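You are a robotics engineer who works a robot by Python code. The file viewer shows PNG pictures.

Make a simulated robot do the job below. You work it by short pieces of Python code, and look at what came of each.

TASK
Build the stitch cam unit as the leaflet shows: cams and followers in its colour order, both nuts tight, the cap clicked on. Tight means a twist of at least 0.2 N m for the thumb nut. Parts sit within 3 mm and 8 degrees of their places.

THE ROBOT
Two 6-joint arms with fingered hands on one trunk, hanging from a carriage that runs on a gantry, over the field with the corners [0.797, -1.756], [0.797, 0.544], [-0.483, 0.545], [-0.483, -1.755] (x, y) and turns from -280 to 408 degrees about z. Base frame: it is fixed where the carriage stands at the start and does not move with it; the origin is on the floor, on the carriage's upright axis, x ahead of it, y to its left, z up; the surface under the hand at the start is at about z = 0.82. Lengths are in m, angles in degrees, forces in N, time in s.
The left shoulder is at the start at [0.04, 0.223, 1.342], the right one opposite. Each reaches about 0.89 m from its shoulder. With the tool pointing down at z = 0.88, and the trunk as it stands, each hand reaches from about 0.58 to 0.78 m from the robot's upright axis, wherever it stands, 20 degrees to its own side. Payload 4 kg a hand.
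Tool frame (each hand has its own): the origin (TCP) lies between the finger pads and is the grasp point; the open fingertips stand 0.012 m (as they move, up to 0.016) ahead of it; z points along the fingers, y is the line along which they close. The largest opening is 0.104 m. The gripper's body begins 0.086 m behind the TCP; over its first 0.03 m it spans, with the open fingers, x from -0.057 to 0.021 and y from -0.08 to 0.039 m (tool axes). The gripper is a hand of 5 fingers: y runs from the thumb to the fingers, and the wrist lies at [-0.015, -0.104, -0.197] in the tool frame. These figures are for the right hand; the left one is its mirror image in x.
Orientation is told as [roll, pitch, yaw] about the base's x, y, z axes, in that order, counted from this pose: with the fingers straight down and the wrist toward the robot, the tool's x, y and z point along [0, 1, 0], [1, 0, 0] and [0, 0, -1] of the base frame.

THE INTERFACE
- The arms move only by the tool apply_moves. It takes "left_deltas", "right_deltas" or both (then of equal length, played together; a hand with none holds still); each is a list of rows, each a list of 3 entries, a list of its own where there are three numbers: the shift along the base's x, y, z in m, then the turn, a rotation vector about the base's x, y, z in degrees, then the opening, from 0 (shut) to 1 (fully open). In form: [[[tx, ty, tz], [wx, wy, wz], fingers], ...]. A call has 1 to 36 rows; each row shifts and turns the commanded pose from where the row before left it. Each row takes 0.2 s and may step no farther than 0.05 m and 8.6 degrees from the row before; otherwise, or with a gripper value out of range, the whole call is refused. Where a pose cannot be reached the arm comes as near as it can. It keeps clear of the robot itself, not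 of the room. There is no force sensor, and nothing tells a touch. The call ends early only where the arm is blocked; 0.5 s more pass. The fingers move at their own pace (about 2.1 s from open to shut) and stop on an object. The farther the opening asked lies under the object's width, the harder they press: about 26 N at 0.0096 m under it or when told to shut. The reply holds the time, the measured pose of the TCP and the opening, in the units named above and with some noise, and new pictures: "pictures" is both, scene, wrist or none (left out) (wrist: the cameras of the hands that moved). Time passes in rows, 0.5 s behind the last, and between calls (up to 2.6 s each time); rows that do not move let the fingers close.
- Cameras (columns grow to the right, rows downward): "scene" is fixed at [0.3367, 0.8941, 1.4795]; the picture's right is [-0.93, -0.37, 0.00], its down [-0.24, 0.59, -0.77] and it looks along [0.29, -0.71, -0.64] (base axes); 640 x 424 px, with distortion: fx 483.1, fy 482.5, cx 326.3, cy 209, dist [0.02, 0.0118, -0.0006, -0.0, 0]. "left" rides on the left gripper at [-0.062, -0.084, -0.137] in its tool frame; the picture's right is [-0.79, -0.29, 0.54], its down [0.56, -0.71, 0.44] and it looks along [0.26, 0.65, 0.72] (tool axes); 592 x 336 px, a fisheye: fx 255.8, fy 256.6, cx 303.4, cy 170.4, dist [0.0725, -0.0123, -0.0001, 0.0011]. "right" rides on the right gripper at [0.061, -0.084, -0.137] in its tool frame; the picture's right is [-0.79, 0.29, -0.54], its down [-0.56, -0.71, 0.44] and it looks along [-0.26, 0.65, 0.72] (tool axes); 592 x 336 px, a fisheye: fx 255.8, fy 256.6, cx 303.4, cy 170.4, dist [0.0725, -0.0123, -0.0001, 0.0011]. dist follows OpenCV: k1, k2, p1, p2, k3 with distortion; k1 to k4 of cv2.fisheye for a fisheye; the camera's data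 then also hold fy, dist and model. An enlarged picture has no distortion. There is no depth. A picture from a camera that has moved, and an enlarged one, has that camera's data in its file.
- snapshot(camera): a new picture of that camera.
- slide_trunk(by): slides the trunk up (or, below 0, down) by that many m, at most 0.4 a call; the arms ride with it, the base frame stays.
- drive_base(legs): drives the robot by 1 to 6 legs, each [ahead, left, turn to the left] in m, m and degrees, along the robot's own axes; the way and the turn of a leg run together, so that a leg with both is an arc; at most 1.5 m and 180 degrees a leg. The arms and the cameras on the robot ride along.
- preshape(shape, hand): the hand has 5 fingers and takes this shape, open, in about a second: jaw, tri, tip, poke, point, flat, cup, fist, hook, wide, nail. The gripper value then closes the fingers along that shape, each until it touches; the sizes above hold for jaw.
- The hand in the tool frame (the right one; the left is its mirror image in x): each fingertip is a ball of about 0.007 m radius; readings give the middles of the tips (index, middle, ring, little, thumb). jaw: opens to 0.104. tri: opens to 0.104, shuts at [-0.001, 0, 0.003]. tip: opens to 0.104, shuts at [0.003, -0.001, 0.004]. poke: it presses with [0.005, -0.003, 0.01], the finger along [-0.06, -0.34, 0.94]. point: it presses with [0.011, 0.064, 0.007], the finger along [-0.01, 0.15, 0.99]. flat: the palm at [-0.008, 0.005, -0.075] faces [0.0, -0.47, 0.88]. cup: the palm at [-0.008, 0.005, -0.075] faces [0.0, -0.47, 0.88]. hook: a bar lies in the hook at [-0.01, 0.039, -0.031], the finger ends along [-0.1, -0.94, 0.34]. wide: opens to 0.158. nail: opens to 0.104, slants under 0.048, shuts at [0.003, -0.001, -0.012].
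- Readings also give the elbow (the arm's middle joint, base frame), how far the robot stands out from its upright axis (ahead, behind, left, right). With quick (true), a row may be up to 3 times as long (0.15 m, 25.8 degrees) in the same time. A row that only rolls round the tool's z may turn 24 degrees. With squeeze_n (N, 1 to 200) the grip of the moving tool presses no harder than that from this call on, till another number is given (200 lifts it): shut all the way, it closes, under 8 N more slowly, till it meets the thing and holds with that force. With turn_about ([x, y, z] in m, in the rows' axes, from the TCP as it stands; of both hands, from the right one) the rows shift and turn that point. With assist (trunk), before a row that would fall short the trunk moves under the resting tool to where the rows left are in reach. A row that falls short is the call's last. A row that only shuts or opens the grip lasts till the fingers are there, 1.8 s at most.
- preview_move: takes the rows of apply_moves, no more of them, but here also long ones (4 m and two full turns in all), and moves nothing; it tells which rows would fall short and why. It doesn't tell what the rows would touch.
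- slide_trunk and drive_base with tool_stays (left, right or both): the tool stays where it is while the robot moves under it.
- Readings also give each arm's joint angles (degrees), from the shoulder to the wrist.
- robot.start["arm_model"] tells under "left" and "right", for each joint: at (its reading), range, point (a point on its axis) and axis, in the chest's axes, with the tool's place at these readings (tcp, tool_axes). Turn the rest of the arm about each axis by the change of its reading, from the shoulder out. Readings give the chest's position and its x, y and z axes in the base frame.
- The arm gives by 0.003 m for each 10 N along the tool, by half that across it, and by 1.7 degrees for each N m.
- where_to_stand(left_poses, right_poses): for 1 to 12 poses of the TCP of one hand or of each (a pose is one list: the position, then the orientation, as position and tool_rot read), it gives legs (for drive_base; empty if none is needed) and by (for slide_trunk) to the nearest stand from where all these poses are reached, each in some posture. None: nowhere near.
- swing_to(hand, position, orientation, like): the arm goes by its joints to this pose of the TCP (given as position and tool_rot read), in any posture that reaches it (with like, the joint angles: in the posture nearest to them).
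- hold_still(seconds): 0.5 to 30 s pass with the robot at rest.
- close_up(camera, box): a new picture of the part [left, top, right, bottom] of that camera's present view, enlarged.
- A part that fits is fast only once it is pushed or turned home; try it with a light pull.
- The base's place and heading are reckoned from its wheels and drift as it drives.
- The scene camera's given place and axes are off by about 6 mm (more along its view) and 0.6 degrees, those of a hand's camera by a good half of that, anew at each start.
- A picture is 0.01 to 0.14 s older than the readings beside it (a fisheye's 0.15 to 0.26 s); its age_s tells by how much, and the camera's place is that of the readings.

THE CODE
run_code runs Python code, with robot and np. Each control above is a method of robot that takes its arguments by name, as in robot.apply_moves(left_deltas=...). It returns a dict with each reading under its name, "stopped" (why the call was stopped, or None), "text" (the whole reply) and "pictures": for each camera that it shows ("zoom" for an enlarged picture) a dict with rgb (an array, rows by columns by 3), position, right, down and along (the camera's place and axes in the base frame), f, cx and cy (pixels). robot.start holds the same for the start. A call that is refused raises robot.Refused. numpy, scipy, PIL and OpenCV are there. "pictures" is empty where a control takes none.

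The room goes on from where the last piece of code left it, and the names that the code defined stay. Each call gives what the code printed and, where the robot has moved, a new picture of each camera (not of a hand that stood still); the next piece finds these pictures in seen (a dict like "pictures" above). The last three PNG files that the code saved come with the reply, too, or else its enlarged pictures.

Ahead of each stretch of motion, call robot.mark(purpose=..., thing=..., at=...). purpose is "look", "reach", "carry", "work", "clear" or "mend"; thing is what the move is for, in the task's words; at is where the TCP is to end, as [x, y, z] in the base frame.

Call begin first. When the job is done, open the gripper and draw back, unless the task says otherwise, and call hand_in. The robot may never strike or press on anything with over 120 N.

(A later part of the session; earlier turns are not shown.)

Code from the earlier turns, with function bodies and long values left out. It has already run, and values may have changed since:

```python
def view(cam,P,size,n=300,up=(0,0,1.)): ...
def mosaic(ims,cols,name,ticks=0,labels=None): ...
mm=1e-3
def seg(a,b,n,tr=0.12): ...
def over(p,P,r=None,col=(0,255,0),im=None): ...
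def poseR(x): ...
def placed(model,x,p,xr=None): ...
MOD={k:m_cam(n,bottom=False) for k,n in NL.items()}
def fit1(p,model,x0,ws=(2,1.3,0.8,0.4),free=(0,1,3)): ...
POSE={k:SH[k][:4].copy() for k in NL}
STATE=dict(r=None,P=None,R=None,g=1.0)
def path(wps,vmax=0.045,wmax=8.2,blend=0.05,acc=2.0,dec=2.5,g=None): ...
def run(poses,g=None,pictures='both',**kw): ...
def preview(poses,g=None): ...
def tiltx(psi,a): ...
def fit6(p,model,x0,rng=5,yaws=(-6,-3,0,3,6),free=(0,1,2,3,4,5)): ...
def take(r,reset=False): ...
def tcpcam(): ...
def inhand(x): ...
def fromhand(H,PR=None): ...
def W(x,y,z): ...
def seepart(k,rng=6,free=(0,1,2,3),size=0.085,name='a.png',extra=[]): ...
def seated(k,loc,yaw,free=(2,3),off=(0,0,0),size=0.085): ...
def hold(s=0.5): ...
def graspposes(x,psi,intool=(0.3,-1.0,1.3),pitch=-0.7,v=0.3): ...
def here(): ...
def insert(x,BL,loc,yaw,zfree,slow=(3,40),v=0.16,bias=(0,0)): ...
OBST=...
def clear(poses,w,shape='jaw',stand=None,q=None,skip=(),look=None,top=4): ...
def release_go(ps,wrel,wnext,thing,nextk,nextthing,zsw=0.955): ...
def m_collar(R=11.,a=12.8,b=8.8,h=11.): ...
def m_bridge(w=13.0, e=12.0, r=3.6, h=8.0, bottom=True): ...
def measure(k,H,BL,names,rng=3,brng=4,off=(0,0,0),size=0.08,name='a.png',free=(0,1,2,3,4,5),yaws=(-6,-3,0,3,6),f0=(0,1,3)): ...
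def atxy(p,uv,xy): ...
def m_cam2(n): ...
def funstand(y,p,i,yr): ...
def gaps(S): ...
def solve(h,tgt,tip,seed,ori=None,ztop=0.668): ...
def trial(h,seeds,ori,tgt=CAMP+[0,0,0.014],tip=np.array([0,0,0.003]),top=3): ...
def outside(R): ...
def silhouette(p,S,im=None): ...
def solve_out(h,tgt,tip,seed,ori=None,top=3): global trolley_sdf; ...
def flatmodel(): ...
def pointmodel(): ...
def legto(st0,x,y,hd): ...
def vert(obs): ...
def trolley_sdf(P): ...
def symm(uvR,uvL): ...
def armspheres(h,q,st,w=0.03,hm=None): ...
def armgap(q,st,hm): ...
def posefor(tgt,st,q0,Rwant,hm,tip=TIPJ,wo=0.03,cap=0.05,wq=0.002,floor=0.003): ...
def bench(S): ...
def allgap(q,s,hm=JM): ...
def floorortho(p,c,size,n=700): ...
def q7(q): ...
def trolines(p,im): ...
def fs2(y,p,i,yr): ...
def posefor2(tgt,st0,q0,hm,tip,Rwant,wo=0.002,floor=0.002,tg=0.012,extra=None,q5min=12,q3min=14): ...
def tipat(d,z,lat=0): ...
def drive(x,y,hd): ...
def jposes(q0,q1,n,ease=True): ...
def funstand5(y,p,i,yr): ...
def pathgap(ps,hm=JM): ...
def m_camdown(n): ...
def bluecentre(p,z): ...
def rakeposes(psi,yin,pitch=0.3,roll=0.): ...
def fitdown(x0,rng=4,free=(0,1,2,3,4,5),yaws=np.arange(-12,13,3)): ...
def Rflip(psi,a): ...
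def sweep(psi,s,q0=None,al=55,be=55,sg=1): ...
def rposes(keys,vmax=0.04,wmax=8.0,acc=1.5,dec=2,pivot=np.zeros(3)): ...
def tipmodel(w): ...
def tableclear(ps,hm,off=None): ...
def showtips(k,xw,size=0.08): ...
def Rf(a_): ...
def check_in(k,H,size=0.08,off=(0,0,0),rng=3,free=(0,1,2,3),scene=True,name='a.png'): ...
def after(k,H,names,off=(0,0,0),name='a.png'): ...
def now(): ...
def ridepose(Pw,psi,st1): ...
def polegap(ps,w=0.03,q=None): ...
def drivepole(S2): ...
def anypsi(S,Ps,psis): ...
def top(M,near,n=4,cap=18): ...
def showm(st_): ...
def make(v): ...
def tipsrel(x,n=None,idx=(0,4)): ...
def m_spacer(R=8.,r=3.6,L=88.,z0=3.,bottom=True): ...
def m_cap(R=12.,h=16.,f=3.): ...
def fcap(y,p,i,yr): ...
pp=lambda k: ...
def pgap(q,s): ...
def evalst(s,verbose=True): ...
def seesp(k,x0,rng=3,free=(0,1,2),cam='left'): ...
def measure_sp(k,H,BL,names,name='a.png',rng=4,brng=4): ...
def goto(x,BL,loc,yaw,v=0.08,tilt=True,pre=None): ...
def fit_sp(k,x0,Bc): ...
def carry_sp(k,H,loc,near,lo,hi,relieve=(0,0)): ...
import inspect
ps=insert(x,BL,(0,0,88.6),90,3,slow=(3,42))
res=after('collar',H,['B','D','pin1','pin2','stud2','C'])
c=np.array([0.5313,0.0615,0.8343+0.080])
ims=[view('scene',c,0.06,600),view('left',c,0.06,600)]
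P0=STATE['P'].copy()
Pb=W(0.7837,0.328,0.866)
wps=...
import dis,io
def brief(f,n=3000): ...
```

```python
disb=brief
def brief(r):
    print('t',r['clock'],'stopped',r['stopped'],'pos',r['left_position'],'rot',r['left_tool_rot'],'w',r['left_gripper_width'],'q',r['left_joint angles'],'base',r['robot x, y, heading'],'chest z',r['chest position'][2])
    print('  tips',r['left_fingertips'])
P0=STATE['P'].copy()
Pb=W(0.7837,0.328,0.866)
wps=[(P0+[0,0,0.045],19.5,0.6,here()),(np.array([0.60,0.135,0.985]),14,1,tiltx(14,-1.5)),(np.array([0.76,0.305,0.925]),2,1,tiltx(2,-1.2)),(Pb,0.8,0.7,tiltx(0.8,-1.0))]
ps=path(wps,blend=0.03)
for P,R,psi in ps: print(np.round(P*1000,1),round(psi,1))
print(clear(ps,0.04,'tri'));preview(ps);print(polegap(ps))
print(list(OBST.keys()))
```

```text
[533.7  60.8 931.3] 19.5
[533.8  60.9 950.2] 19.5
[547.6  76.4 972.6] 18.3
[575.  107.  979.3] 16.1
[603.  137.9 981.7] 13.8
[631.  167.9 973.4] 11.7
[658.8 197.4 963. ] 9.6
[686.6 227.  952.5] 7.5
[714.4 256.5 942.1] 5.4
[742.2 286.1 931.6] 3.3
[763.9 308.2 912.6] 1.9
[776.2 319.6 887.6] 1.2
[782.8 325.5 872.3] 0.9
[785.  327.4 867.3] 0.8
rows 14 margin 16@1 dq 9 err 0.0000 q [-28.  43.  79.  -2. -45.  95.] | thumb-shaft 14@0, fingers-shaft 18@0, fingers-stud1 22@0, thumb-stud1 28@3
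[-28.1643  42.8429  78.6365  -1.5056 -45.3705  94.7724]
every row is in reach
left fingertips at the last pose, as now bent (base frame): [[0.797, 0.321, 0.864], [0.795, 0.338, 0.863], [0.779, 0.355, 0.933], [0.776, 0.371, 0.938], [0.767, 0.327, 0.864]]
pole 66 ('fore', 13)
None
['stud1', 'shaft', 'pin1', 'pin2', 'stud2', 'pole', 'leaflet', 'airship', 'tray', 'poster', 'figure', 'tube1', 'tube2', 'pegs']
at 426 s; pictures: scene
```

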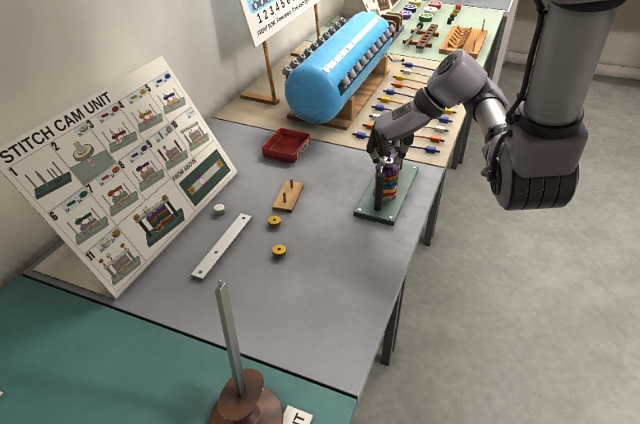

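```python
r=release_go(ps,0.034,0.040,'collar','bridgeC','bridge')
hold()
c=np.array([0.5313,0.035,0.8343+0.06])
mosaic([view('scene',np.array([0.5313,0.0615,0.8343+0.085]),0.07,600),view('scene',c,0.2,600)],2,'b.png')
```

```text
t 427.2 stopped None pos [0.5335, 0.0605, 0.9259] rot [0.5, -1.8, 19.3] w 0.0333 q [3.4, -6.7, 0.0, 84.5, -45.6, -88.9, 91.1] base [0.0799, 0.3374, -70.2] chest z 1.4596
  tips [[-0.0078, 0.0245, 0.0043], [0.0105, 0.0236, 0.0032], [0.0259, -0.0076, -0.0564], [0.0418, -0.0089, -0.0635], [-0.0003, -0.0248, 0.003]]
  err mm [-0.2 -0.3  0.9] deg [-0.04 -0.03 -0.16]
t 430.5 stopped None pos [0.7842, 0.3276, 0.8679] rot [0.0, -0.7, 0.7] w 0.0382 q [-28.1, 43.0, 0.0, 78.3, -0.9, -45.0, 94.3] base [0.0799, 0.3374, -70.2] chest z 1.4596
  tips [[-0.0081, 0.0266, 0.0039], [0.0098, 0.0267, 0.0039], [0.026, -0.0072, -0.0549], [0.042, -0.0101, -0.0627], [-0.0007, -0.0277, 0.0029]]
  err mm [-0.8  0.2  0.6] deg [-0.   0.3 -0.1]
t 431.0 stopped None pos [0.7845, 0.3272, 0.8678] rot [0.0, -0.8, 0.7] w 0.0382 q [-28.0, 43.0, 0.0, 78.2, -1.0, -45.0, 94.3] base [0.0799, 0.3374, -70.2] chest z 1.4596
  tips [[-0.0081, 0.0266, 0.0039], [0.0098, 0.0267, 0.0039], [0.026, -0.0072, -0.0549], [0.042, -0.0101, -0.0627], [-0.0007, -0.0277, 0.0029]]
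  err mm [-0.5 -0.2  0.5]
at 431 s; pictures: scene, left, b.png
```

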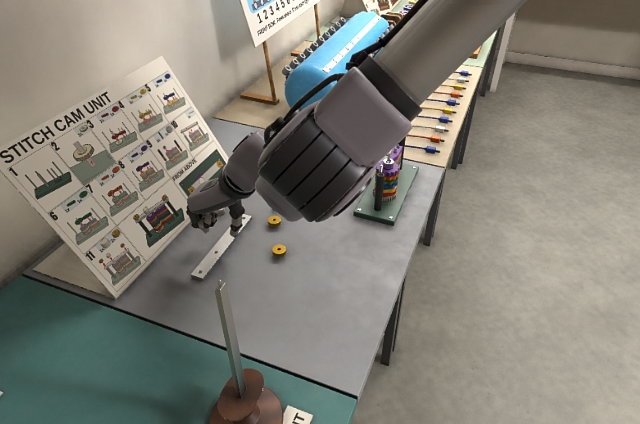

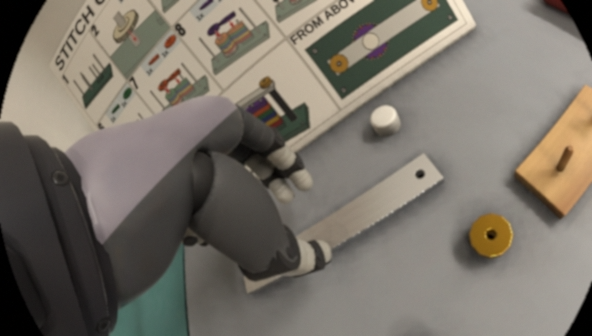

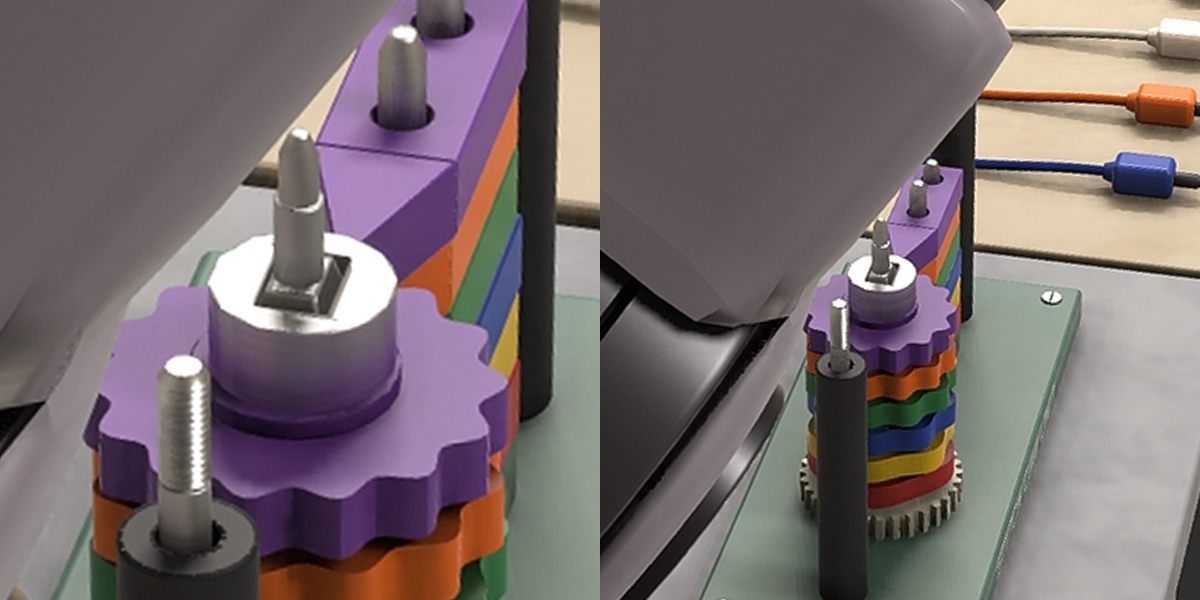

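```python
disb(seepart);disb(measure,2500)
m=MOD['bridge'];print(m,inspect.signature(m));disb(m)
p=view('left',np.array([0.7837,0.29,0.828]),0.2,900)
mosaic([p,view('scene',np.array([0.7837,0.33,0.828]),0.2,900)],2,'a.png')
```

```text
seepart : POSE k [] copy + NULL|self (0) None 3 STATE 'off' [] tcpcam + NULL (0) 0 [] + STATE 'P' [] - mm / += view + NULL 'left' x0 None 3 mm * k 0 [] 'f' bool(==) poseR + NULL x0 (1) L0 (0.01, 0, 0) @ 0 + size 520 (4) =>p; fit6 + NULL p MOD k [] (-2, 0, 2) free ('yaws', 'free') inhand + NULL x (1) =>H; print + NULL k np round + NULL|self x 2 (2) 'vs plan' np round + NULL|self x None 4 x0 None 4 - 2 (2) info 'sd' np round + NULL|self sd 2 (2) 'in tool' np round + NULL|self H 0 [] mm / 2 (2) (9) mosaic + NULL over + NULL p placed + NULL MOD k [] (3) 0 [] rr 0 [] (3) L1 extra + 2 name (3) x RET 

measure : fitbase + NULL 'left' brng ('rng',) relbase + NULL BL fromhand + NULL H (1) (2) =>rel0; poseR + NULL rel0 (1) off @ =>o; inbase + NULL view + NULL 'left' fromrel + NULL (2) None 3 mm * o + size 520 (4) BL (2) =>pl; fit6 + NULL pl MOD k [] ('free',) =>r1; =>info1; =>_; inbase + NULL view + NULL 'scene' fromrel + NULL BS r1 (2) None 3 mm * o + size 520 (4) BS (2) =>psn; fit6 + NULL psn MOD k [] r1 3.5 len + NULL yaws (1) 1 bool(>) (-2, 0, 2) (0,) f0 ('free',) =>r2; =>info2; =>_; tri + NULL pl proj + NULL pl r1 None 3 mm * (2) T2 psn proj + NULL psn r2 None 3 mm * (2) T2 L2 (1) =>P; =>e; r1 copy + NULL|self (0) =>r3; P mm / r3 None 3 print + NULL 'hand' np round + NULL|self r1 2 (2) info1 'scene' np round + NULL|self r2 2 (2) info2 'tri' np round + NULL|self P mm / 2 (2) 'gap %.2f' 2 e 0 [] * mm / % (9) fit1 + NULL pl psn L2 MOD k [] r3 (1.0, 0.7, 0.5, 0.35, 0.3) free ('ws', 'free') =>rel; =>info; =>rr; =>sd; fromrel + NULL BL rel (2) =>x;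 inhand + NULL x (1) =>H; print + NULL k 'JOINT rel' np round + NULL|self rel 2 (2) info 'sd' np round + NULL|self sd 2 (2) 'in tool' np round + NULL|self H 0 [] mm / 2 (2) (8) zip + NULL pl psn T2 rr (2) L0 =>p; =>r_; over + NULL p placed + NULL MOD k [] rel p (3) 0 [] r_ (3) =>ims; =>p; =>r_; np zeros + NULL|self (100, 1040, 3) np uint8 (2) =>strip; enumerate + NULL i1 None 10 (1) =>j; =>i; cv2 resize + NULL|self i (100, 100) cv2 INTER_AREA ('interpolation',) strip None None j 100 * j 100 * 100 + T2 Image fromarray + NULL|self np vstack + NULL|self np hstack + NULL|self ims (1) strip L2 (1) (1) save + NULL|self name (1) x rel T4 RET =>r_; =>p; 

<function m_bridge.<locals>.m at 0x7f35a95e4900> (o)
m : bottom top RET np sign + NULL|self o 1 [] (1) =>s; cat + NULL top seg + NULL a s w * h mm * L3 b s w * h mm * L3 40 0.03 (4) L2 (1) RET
at 431 s; pictures: a.png
```

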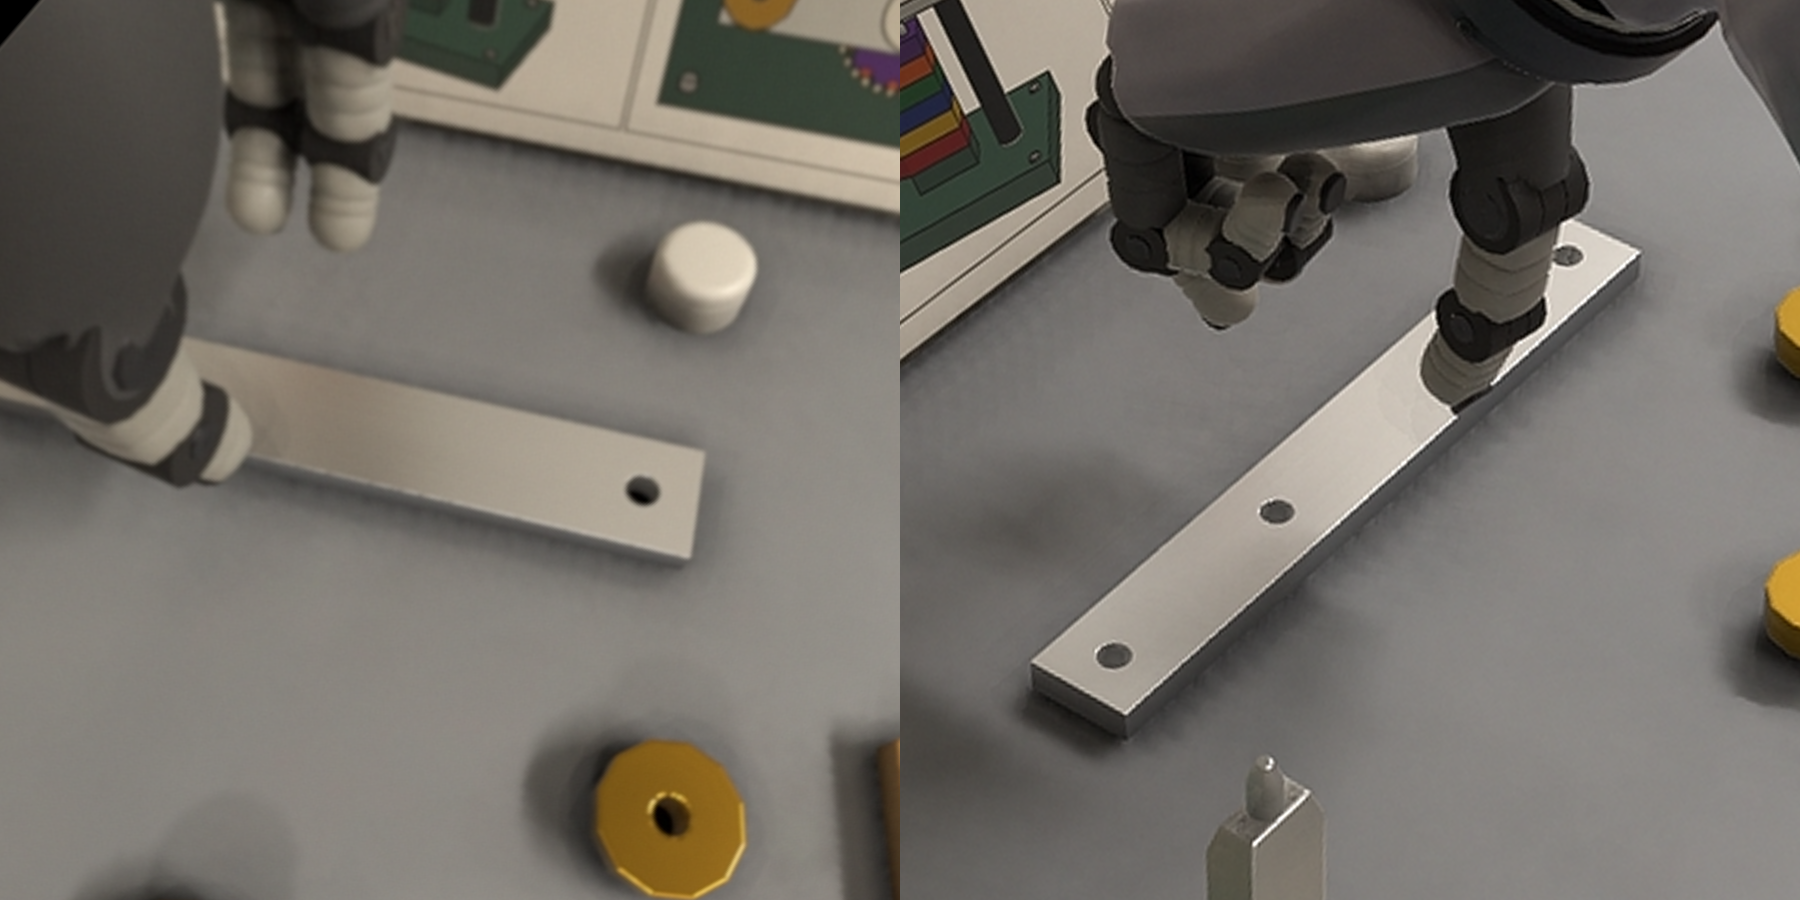

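```python
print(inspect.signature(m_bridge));disb(m_bridge);disb(fit1,2500);disb(placed);disb(seg);disb(over)
print({n:(c.cell_contents if np.isscalar(c.cell_contents) else type(c.cell_contents)) for n,c in zip(m.__code__.co_freevars,m.__closure__)})
xb=np.r_[POSE['bridge'],0,0]
psn=view('scene',np.array([0.7837,0.33,0.828]),0.2,900)
xs,info,rr,sd=fit1(psn,MOD['bridge'],xb,free=(0,1,3));print(xs,info,sd)
pl=view('left',np.array([0.7837,0.285,0.828]),0.16,900)
xl,info,rl,sd=fit6(pl,MOD['bridge'],xb,rng=4,yaws=(-1,0,1),free=(0,1,2,3));print(xl,info,sd)
mosaic([over(pl,placed(MOD['bridge'],xl,pl)[0],rl[0]),over(psn,placed(MOD['bridge'],xs,psn)[0],rr[0])],2,'a.png')
```

```text
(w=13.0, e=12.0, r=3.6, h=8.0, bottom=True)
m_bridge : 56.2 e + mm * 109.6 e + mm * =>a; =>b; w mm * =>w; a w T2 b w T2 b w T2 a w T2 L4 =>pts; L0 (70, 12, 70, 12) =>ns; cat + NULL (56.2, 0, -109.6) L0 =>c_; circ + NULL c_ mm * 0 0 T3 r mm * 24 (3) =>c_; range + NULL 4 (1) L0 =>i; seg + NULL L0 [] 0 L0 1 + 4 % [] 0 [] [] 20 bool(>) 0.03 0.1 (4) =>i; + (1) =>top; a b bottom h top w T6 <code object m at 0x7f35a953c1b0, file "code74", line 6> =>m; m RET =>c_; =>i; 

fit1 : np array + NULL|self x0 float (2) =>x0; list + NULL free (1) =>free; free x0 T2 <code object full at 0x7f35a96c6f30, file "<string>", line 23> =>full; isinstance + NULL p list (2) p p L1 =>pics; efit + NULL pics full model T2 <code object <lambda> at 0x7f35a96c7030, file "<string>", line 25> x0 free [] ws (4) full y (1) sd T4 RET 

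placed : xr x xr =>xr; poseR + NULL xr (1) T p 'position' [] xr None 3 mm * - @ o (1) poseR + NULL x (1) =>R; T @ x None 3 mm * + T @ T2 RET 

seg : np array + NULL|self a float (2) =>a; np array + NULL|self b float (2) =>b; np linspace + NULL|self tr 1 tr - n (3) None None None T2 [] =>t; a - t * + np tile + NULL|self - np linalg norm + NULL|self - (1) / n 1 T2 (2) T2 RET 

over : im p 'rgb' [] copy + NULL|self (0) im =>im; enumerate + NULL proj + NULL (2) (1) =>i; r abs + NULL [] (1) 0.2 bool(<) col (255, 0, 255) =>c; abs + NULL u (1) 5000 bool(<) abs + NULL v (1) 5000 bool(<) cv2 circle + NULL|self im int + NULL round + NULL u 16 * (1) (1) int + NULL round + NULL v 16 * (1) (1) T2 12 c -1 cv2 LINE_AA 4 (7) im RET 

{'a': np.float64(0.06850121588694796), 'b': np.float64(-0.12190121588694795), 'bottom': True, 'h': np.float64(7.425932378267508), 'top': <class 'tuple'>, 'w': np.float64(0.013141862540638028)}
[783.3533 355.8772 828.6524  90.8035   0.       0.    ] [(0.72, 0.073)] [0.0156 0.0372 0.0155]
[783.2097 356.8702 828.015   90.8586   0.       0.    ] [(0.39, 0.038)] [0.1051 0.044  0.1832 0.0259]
at 431 s; pictures: a.png
```

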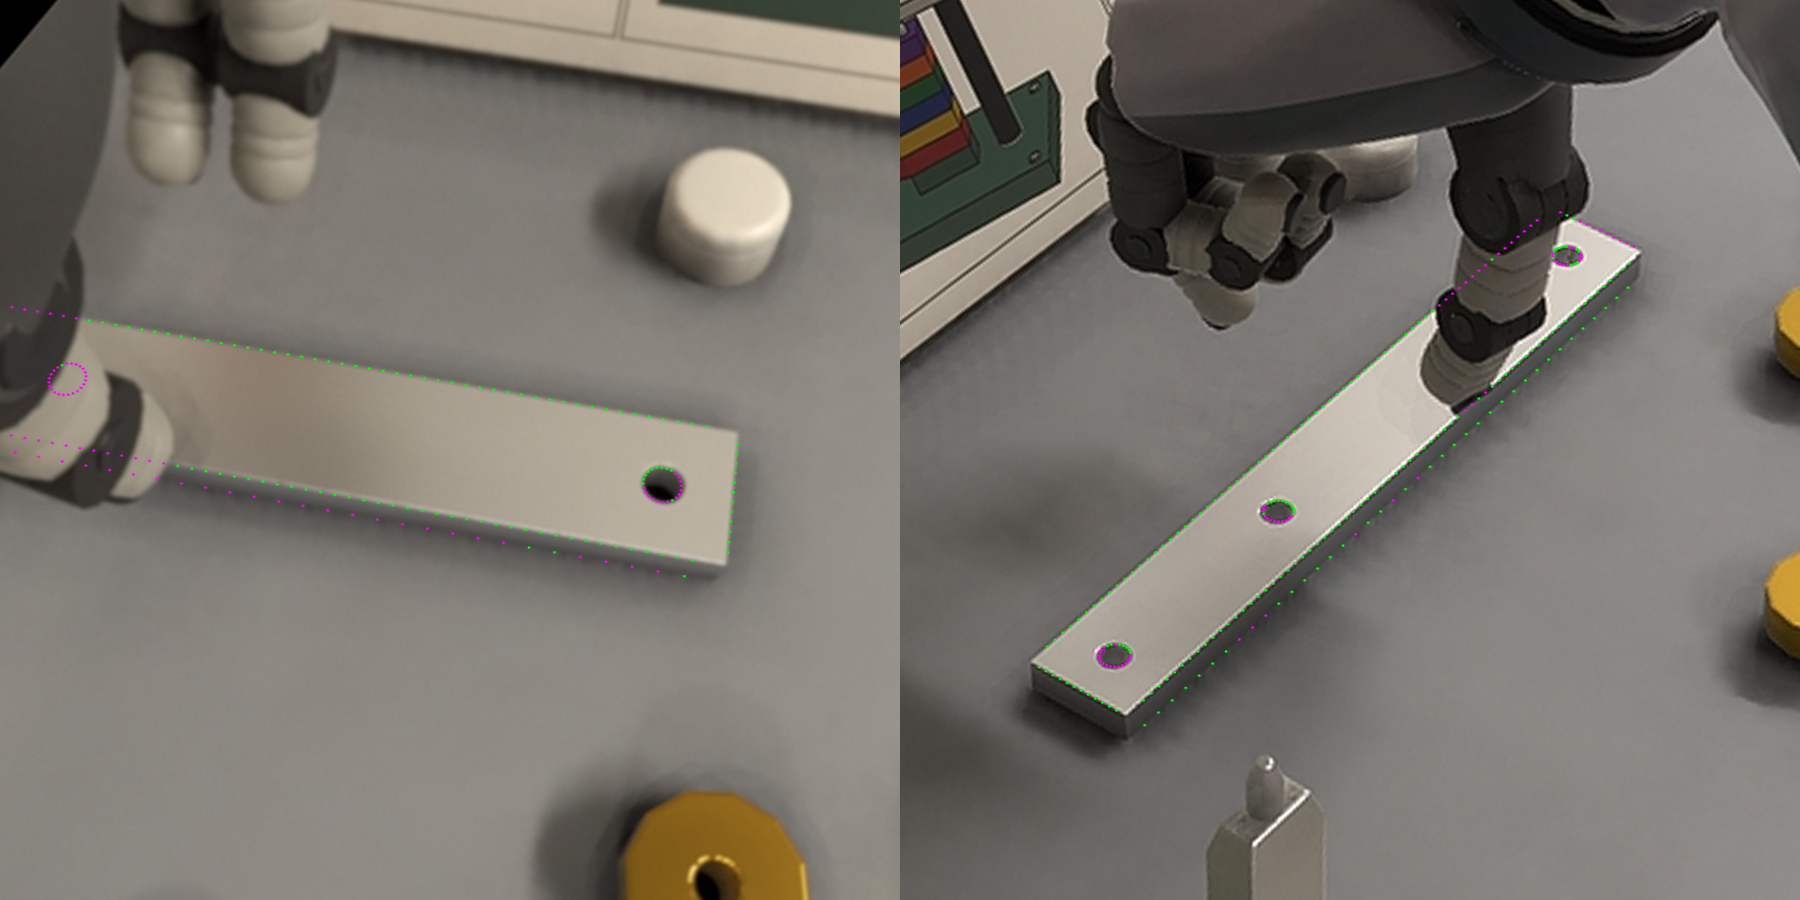

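```python
ps,H=graspposes(xl,0.85,intool=(26.7,-0.8,2.4),pitch=-1.5)
print(np.round(ps[-1][0]*1000,1),len(ps))
robot.mark(purpose='reach',thing='bridge',at=[float(v) for v in ps[-1][0]])
n=len(ps)
r=run(ps+[ps[-1]]*4,[STATE['g']]*(n+1)+[0.019/0.104]*3,pictures='none',squeeze_n=10)
hold()
def seebridge(H,free=(0,1,2,3),name='a.png',rng=3):
    x0=fromhand(H)
    c=x0[:3]*mm+poseR(x0)@np.array([-0.065,0,0])
    pl=view('left',c,0.15,800)
    xl,info,rl,sd=fit6(pl,MOD['bridge'],x0,rng=rng,yaws=(-2,-1,0,1,2),free=free);H2=inhand(xl)
    print('hand',np.round(xl,2),info,'sd',np.round(sd,2),'in tool',np.round(H2[0]/mm,2))
    w=xl.copy();w[:3]-=(STATE['off']+tcpcam()[0]-STATE['P'])/mm
    psn=view('scene',w[:3]*mm+poseR(w)@np.array([-0.025,0,0]),0.2,800)
    xs,info,rr,sd=fit6(psn,MOD['bridge'],w,rng=3,yaws=(-1,0,1),free=(0,1,3));print('scene',np.round(xs,2),info)
    mosaic([over(pl,placed(MOD['bridge'],xl,pl)[0],rl[0]),over(psn,placed(MOD['bridge'],xs,psn)[0],rr[0])],2,name)
    return xl,H2
x,H=seebridge(H)
```

```text
grasp delta [ -0.4   1.4 -35.6] 0.1
[784.5 328.8 831.7] 4
t 433.6 stopped None pos [0.7838, 0.3296, 0.8312] rot [-0.2, -1.7, 0.7] w 0.0228 q [-22.6, 37.5, 0.0, 68.8, -7.1, -39.6, 93.3] base [0.0799, 0.3374, -70.2] chest z 1.4596
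  tips [[-0.0065, 0.0149, 0.004], [0.0095, 0.0147, 0.0029], [0.0271, -0.0065, -0.0626], [0.042, -0.0101, -0.0677], [-0.0002, -0.0208, 0.0024]]
  err mm [-0.7  0.8 -0.5] deg [-0.15  0.01 -0.22]
t 434.1 stopped None pos [0.7839, 0.3296, 0.8312] rot [-0.1, -1.7, 0.7] w 0.0228 q [-22.5, 37.5, 0.0, 68.7, -7.2, -39.6, 93.4] base [0.0799, 0.3374, -70.2] chest z 1.4596
  tips [[-0.0065, 0.0149, 0.004], [0.0095, 0.0147, 0.0029], [0.0266, -0.0056, -0.0651], [0.042, -0.0085, -0.0689], [-0.0002, -0.0208, 0.0024]]
  err mm [-0.6  0.8 -0.5]
hand [779.59 356.57 827.88  90.45  -0.12  -0.21] [(0.34, 0.03)] sd [0.12 0.04 0.16 0.04] in tool [26.97 -2.54  3.8 ]
scene [782.25 354.52 826.48  90.4   -0.12  -0.21] [(0.6, 0.098)]
at 434 s; pictures: scene, left, a.png
```

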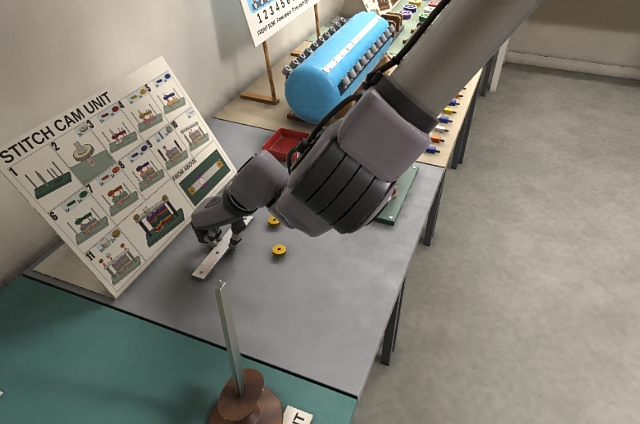

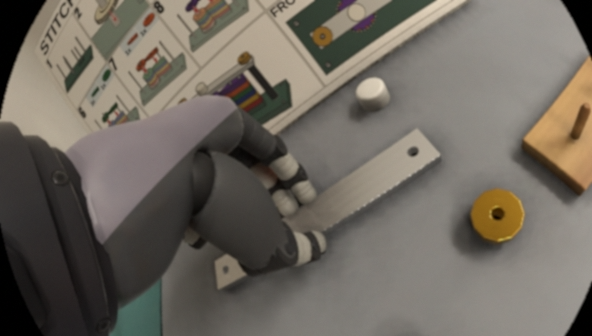

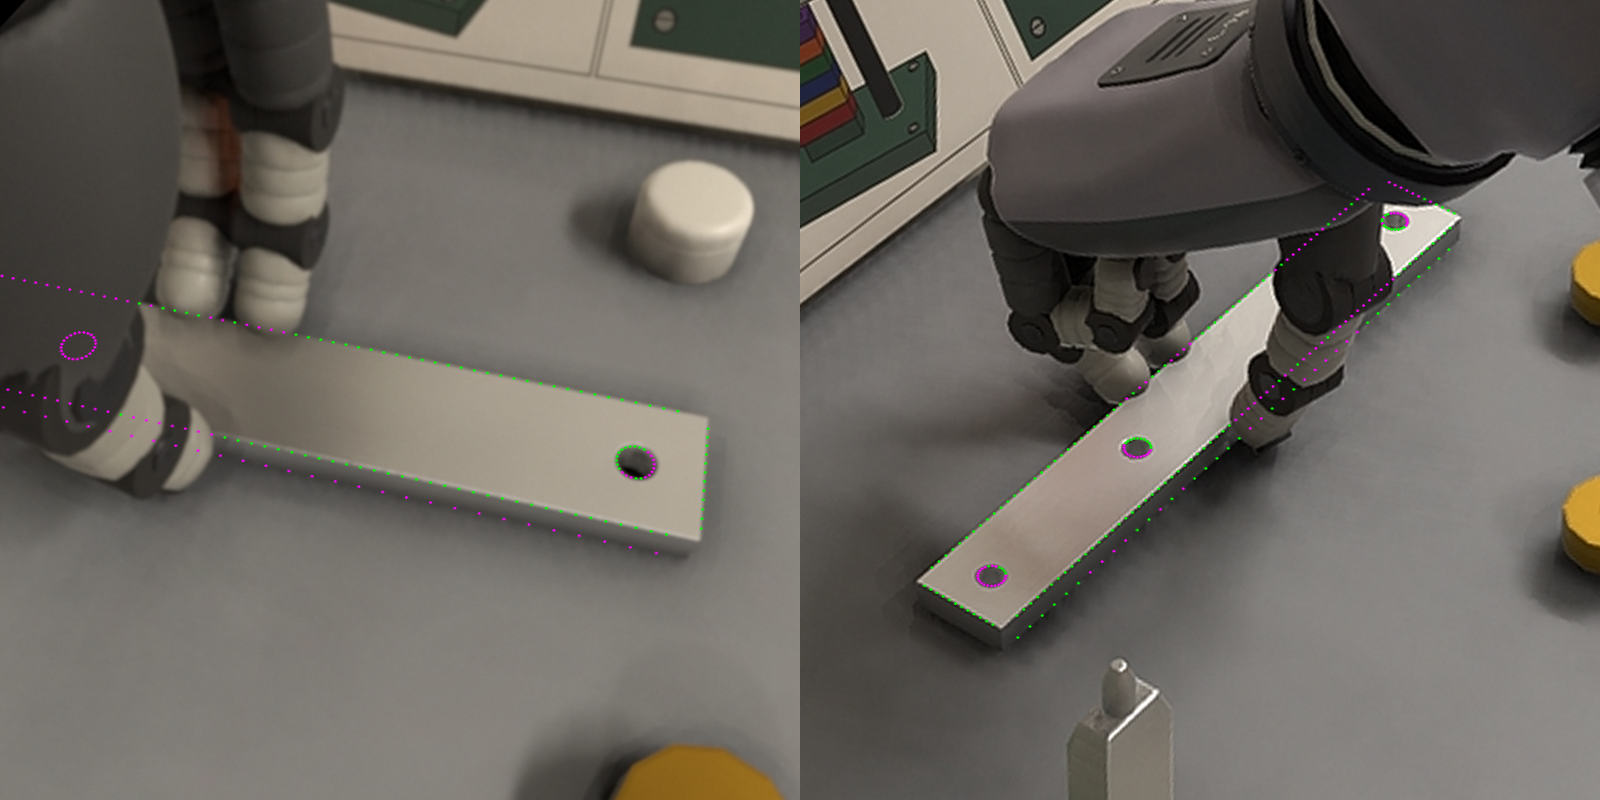

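```python
c=np.array([0.781,0.329,0.827])
mosaic([view('scene',c,0.06,800),view('left',c,0.06,800)],2,'a.png')
print(tipsrel(x)); disb(tipsrel); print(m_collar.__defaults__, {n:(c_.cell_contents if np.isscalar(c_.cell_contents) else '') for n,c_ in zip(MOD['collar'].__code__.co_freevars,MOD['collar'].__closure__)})
```

```text
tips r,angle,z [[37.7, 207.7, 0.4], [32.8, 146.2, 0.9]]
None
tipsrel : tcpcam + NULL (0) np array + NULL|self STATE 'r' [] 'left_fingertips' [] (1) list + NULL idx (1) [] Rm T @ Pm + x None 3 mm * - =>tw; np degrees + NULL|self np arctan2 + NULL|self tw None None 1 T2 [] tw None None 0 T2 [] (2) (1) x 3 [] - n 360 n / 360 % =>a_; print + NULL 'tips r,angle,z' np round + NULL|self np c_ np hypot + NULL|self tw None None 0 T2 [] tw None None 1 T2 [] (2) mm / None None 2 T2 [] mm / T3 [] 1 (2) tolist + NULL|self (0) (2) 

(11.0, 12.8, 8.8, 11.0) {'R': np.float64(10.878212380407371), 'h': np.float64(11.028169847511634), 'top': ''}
at 434 s; pictures: a.png
```

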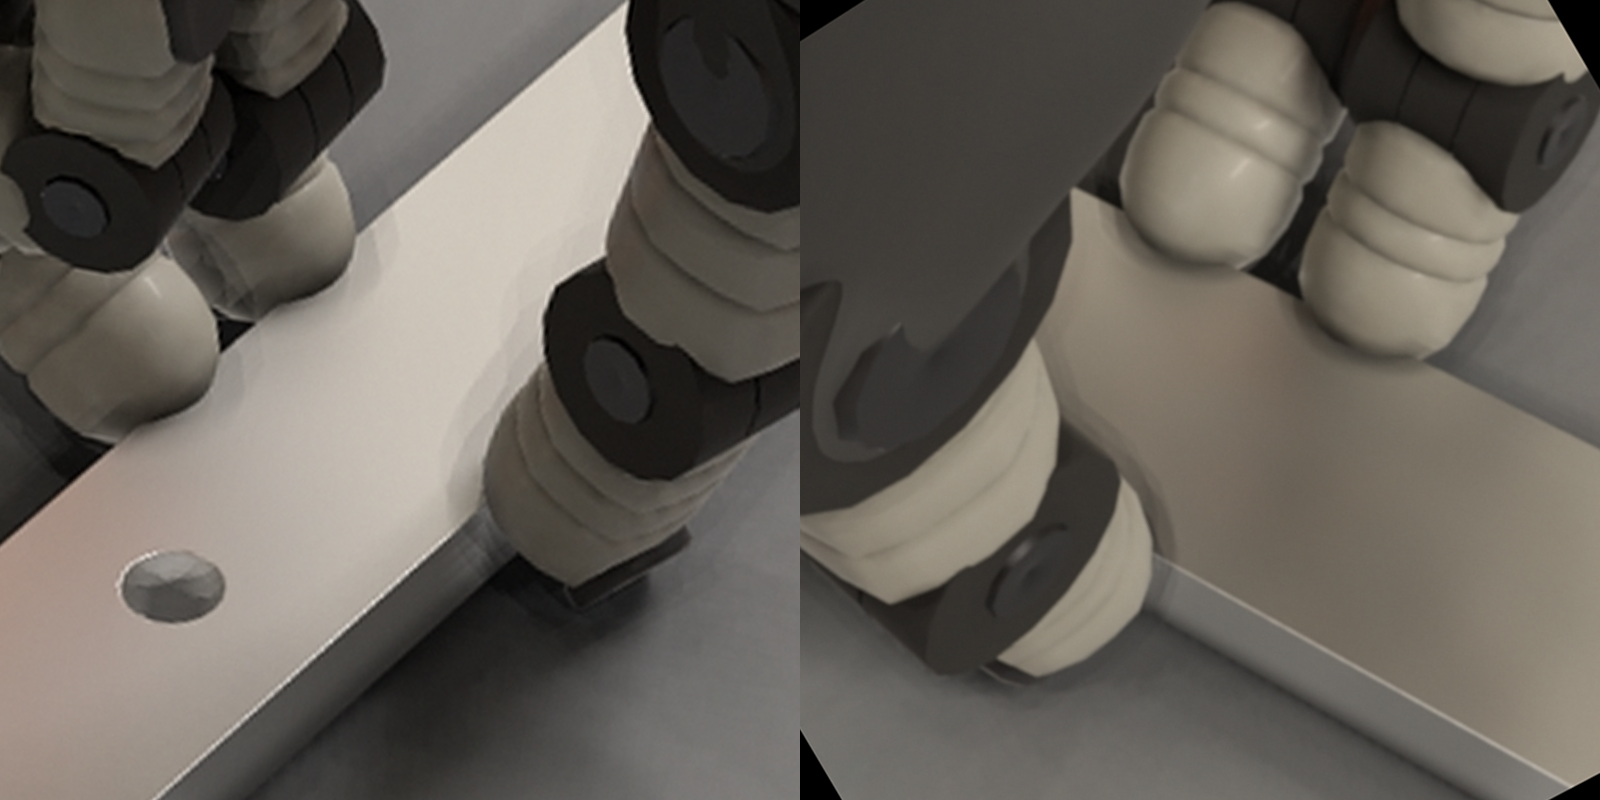

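```python
robot.mark(purpose='carry',thing='bridge',at=[0.5313,0.035,0.935])
P0=STATE['P'].copy()
ps=[(P0+[0,0,0.004],STATE['R'],STATE['psi']),(P0+[0,0,0.010],STATE['R'],STATE['psi'])]
r=run(ps,pictures='none');hold()
x,H=seebridge(H,free=(0,1,2,3,4,5))
tipsrel(x)
```

```text
t 435.0 stopped None pos [0.7823, 0.3285, 0.8412] rot [-0.1, -1.6, 0.7] w 0.0205 q [-24.1, 38.7, 0.0, 71.6, -6.0, -41.2, 93.9] base [0.0799, 0.3374, -70.2] chest z 1.4596
  tips [[-0.0068, 0.0126, 0.0028], [0.0095, 0.0147, 0.0029], [0.027, -0.0048, -0.0647], [0.043, -0.0079, -0.0695], [0.0002, -0.0175, 0.0022]]
  err mm [-2.2 -0.3 -0.5] deg [-0.05  0.11 -0.22]
t 435.5 stopped None pos [0.7825, 0.3283, 0.8415] rot [-0.1, -1.8, 0.7] w 0.0172 q [-24.1, 38.7, 0.0, 71.6, -6.0, -41.2, 93.8] base [0.0799, 0.3374, -70.2] chest z 1.4596
  tips [[-0.007, 0.0119, 0.0039], [0.0101, 0.014, 0.0031], [0.0275, -0.0061, -0.0631], [0.0421, -0.009, -0.0682], [-0.0013, -0.0158, 0.0015]]
  err mm [-2.  -0.5 -0.2]
hand [776.73 356.68 836.41  92.75   0.22  -1.18] [(0.29, 0.022)] sd [0.2  0.18 0.33 0.24 0.39 0.25] in tool [27.96 -6.5   4.46]
scene [779.13 361.34 835.7   93.07   0.22  -1.18] [(0.42, 0.229)]
tips r,angle,z [[39.5, 205.7, 1.2], [30.7, 160.2, 2.7]]
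at 435 s; pictures: scene, left, a.png
```

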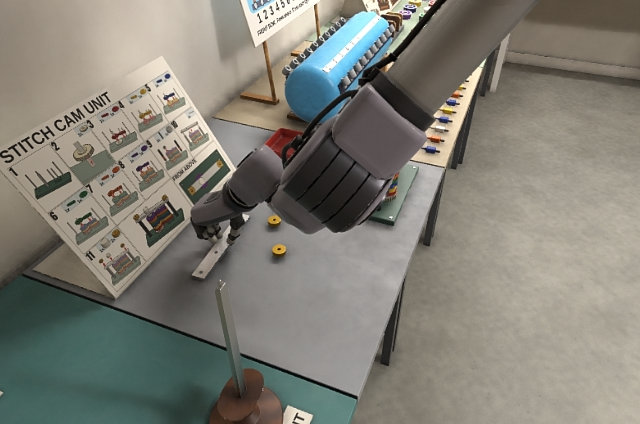

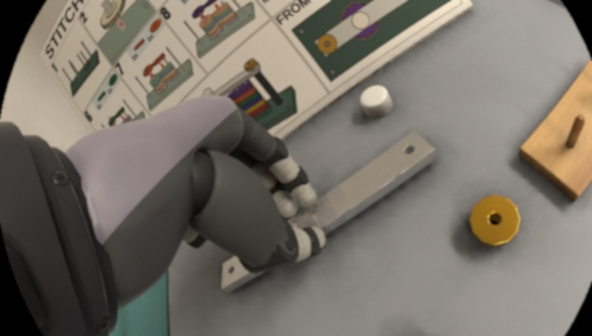

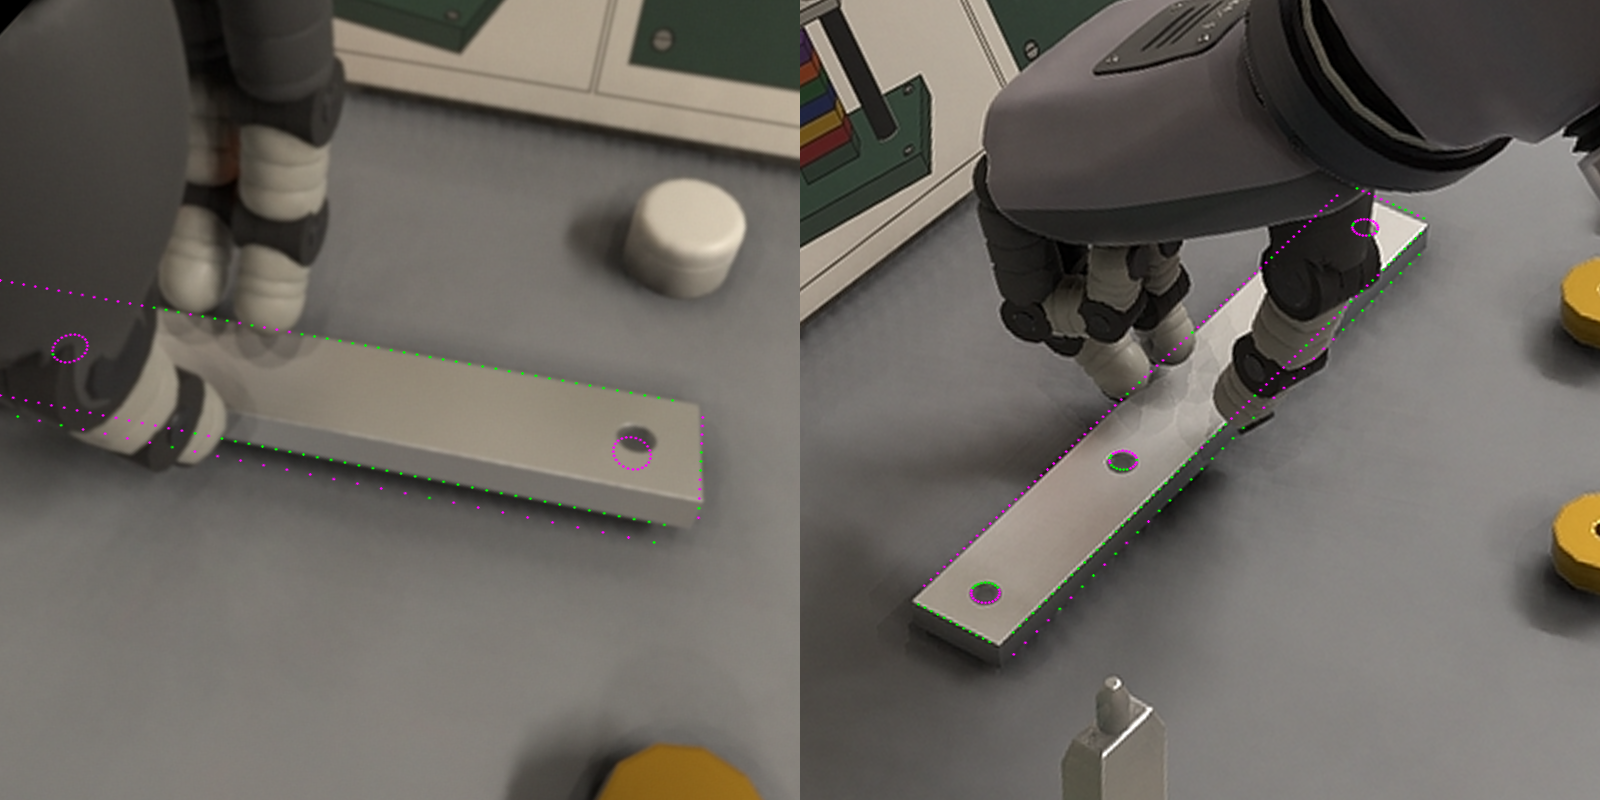

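```python
robot.mark(purpose='mend',thing='bridge',at=[0.7835,0.3285,0.852])
P0=STATE['P'].copy();R0=STATE['R'].copy();s0=STATE['psi']
ps=[(P0+[0,0,-0.005],R0,s0),(P0+[0,0,-0.007],R0,s0),(P0+[0,0,-0.007],R0,s0),(P0+[0,0,0.002],R0,s0),(P0+[0,0,0.012],R0,s0)]
r=run(ps,[STATE['g']]*2+[0.042/0.104]*3,pictures='none')
r=robot.preshape(shape='nail',hand='left');take(r);brief(r);STATE['g']=1.0
print(r['text'][:600])
```

```text
t 437.6 stopped None pos [0.7841, 0.3284, 0.8544] rot [-0.1, -1.8, 0.7] w 0.0405 q [-26.0, 40.5, 0.0, 74.7, -4.5, -42.9, 94.6] base [0.0799, 0.3374, -70.2] chest z 1.4596
  tips [[-0.0081, 0.0281, 0.004], [0.0098, 0.0284, 0.0033], [0.0267, -0.0081, -0.0563], [0.0413, -0.0096, -0.0621], [0.0003, -0.0291, 0.003]]
  err mm [-0.4 -0.4  0.7] deg [-0.05 -0.09 -0.22]
t 438.5 stopped None pos [0.784, 0.3286, 0.854] rot [-0.1, -1.8, 0.7] w 0.0942 q [-25.9, 40.4, 0.0, 74.6, -4.5, -42.9, 94.4] base [0.0799, 0.3374, -70.2] chest z 1.4596
  tips [[-0.0114, 0.0578, 0.0028], [0.0092, -0.0044, -0.0429], [0.0267, -0.0081, -0.0563], [0.0413, -0.0096, -0.0621], [-0.0003, -0.0595, 0.002]]
clock: 438.5
left_position: [0.784, 0.3286, 0.854]
left_tool_rot: [-0.1, -1.8, 0.7]
left_gripper_width: 0.0942
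left_shape: nail
left_fingertips: [[-0.0114, 0.0578, 0.0028], [0.0092, -0.0044, -0.0429], [0.0267, -0.0081, -0.0563], [0.0413, -0.0096, -0.0621], [-0.0003, -0.0595, 0.002]]
left_joint angles: [-25.9, 40.4, 0.0, 74.6, -4.5, -42.9, 94.4]
left_elbow: [0.4811, 0.5364, 1.2098]
right_position: [-0.1368, 0.0827, 1.1951]
right_tool_rot: [-171.7, 75.7, 65.9]
right_gripper_width: 0.1037
right_shape: jaw
right_fingertips: [[0.0109, 0.057, 0.0029], [-0.0099, 0.0589, 0.0039], [-0.0305, 0.059, 0.00
at 438 s; pictures: scene, left
```

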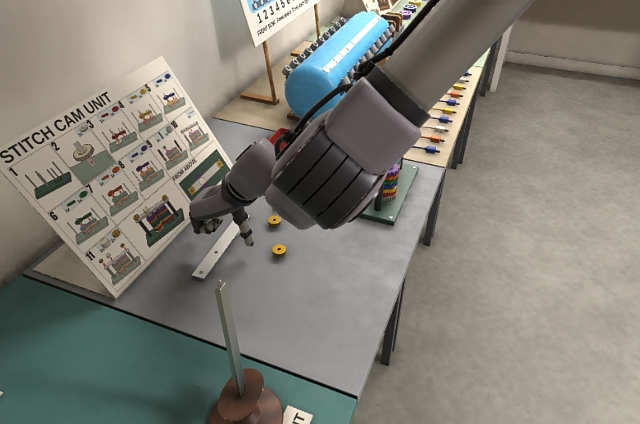

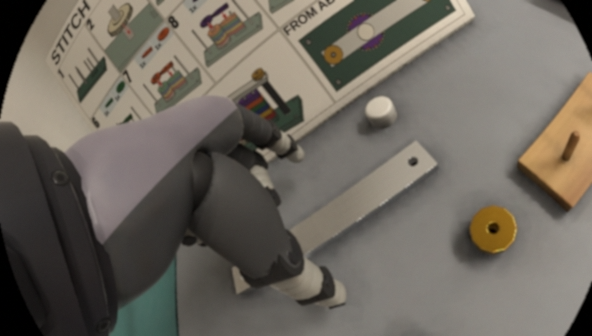

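```python
brief(STATE['r']);print(np.round(STATE['P']*1000,1),STATE['psi'],STATE['g'],STATE['r']['left_shape'])
xb=np.r_[POSE['bridge'],0,0]
psn=view('scene',np.array([0.7837,0.33,0.828]),0.2,900)
xs,info,rr,sd=fit6(psn,MOD['bridge'],xb,rng=6,yaws=(-3,-2,-1,0,1,2,3),free=(0,1,3));print(xs,info,sd)
pl=view('left',np.array([0.7837,0.295,0.828]),0.17,900)
xl,info,rl,sd=fit6(pl,MOD['bridge'],xs,rng=4,yaws=(-1,0,1),free=(0,1,2,3));print(xl,info,sd)
mosaic([over(pl,placed(MOD['bridge'],xl,pl)[0],rl[0]),over(psn,placed(MOD['bridge'],xs,psn)[0],rr[0])],2,'a.png')
```

```text
t 438.5 stopped None pos [0.784, 0.3286, 0.854] rot [-0.1, -1.8, 0.7] w 0.0942 q [-25.9, 40.4, 0.0, 74.6, -4.5, -42.9, 94.4] base [0.0799, 0.3374, -70.2] chest z 1.4596
  tips [[-0.0114, 0.0578, 0.0028], [0.0092, -0.0044, -0.0429], [0.0267, -0.0081, -0.0563], [0.0413, -0.0096, -0.0621], [-0.0003, -0.0595, 0.002]]
[784.5 328.8 853.7] 0.9139379281377614 1.0 nail
[783.5786 356.0267 828.6524  93.0167   0.       0.    ] [(0.67, 0.065)] [0.0143 0.0365 0.0158]
[782.8713 356.2461 830.0142  93.0244   0.       0.    ] [(0.41, 0.037)] [0.1082 0.045  0.1675 0.0258]
at 441 s; pictures: a.png
```

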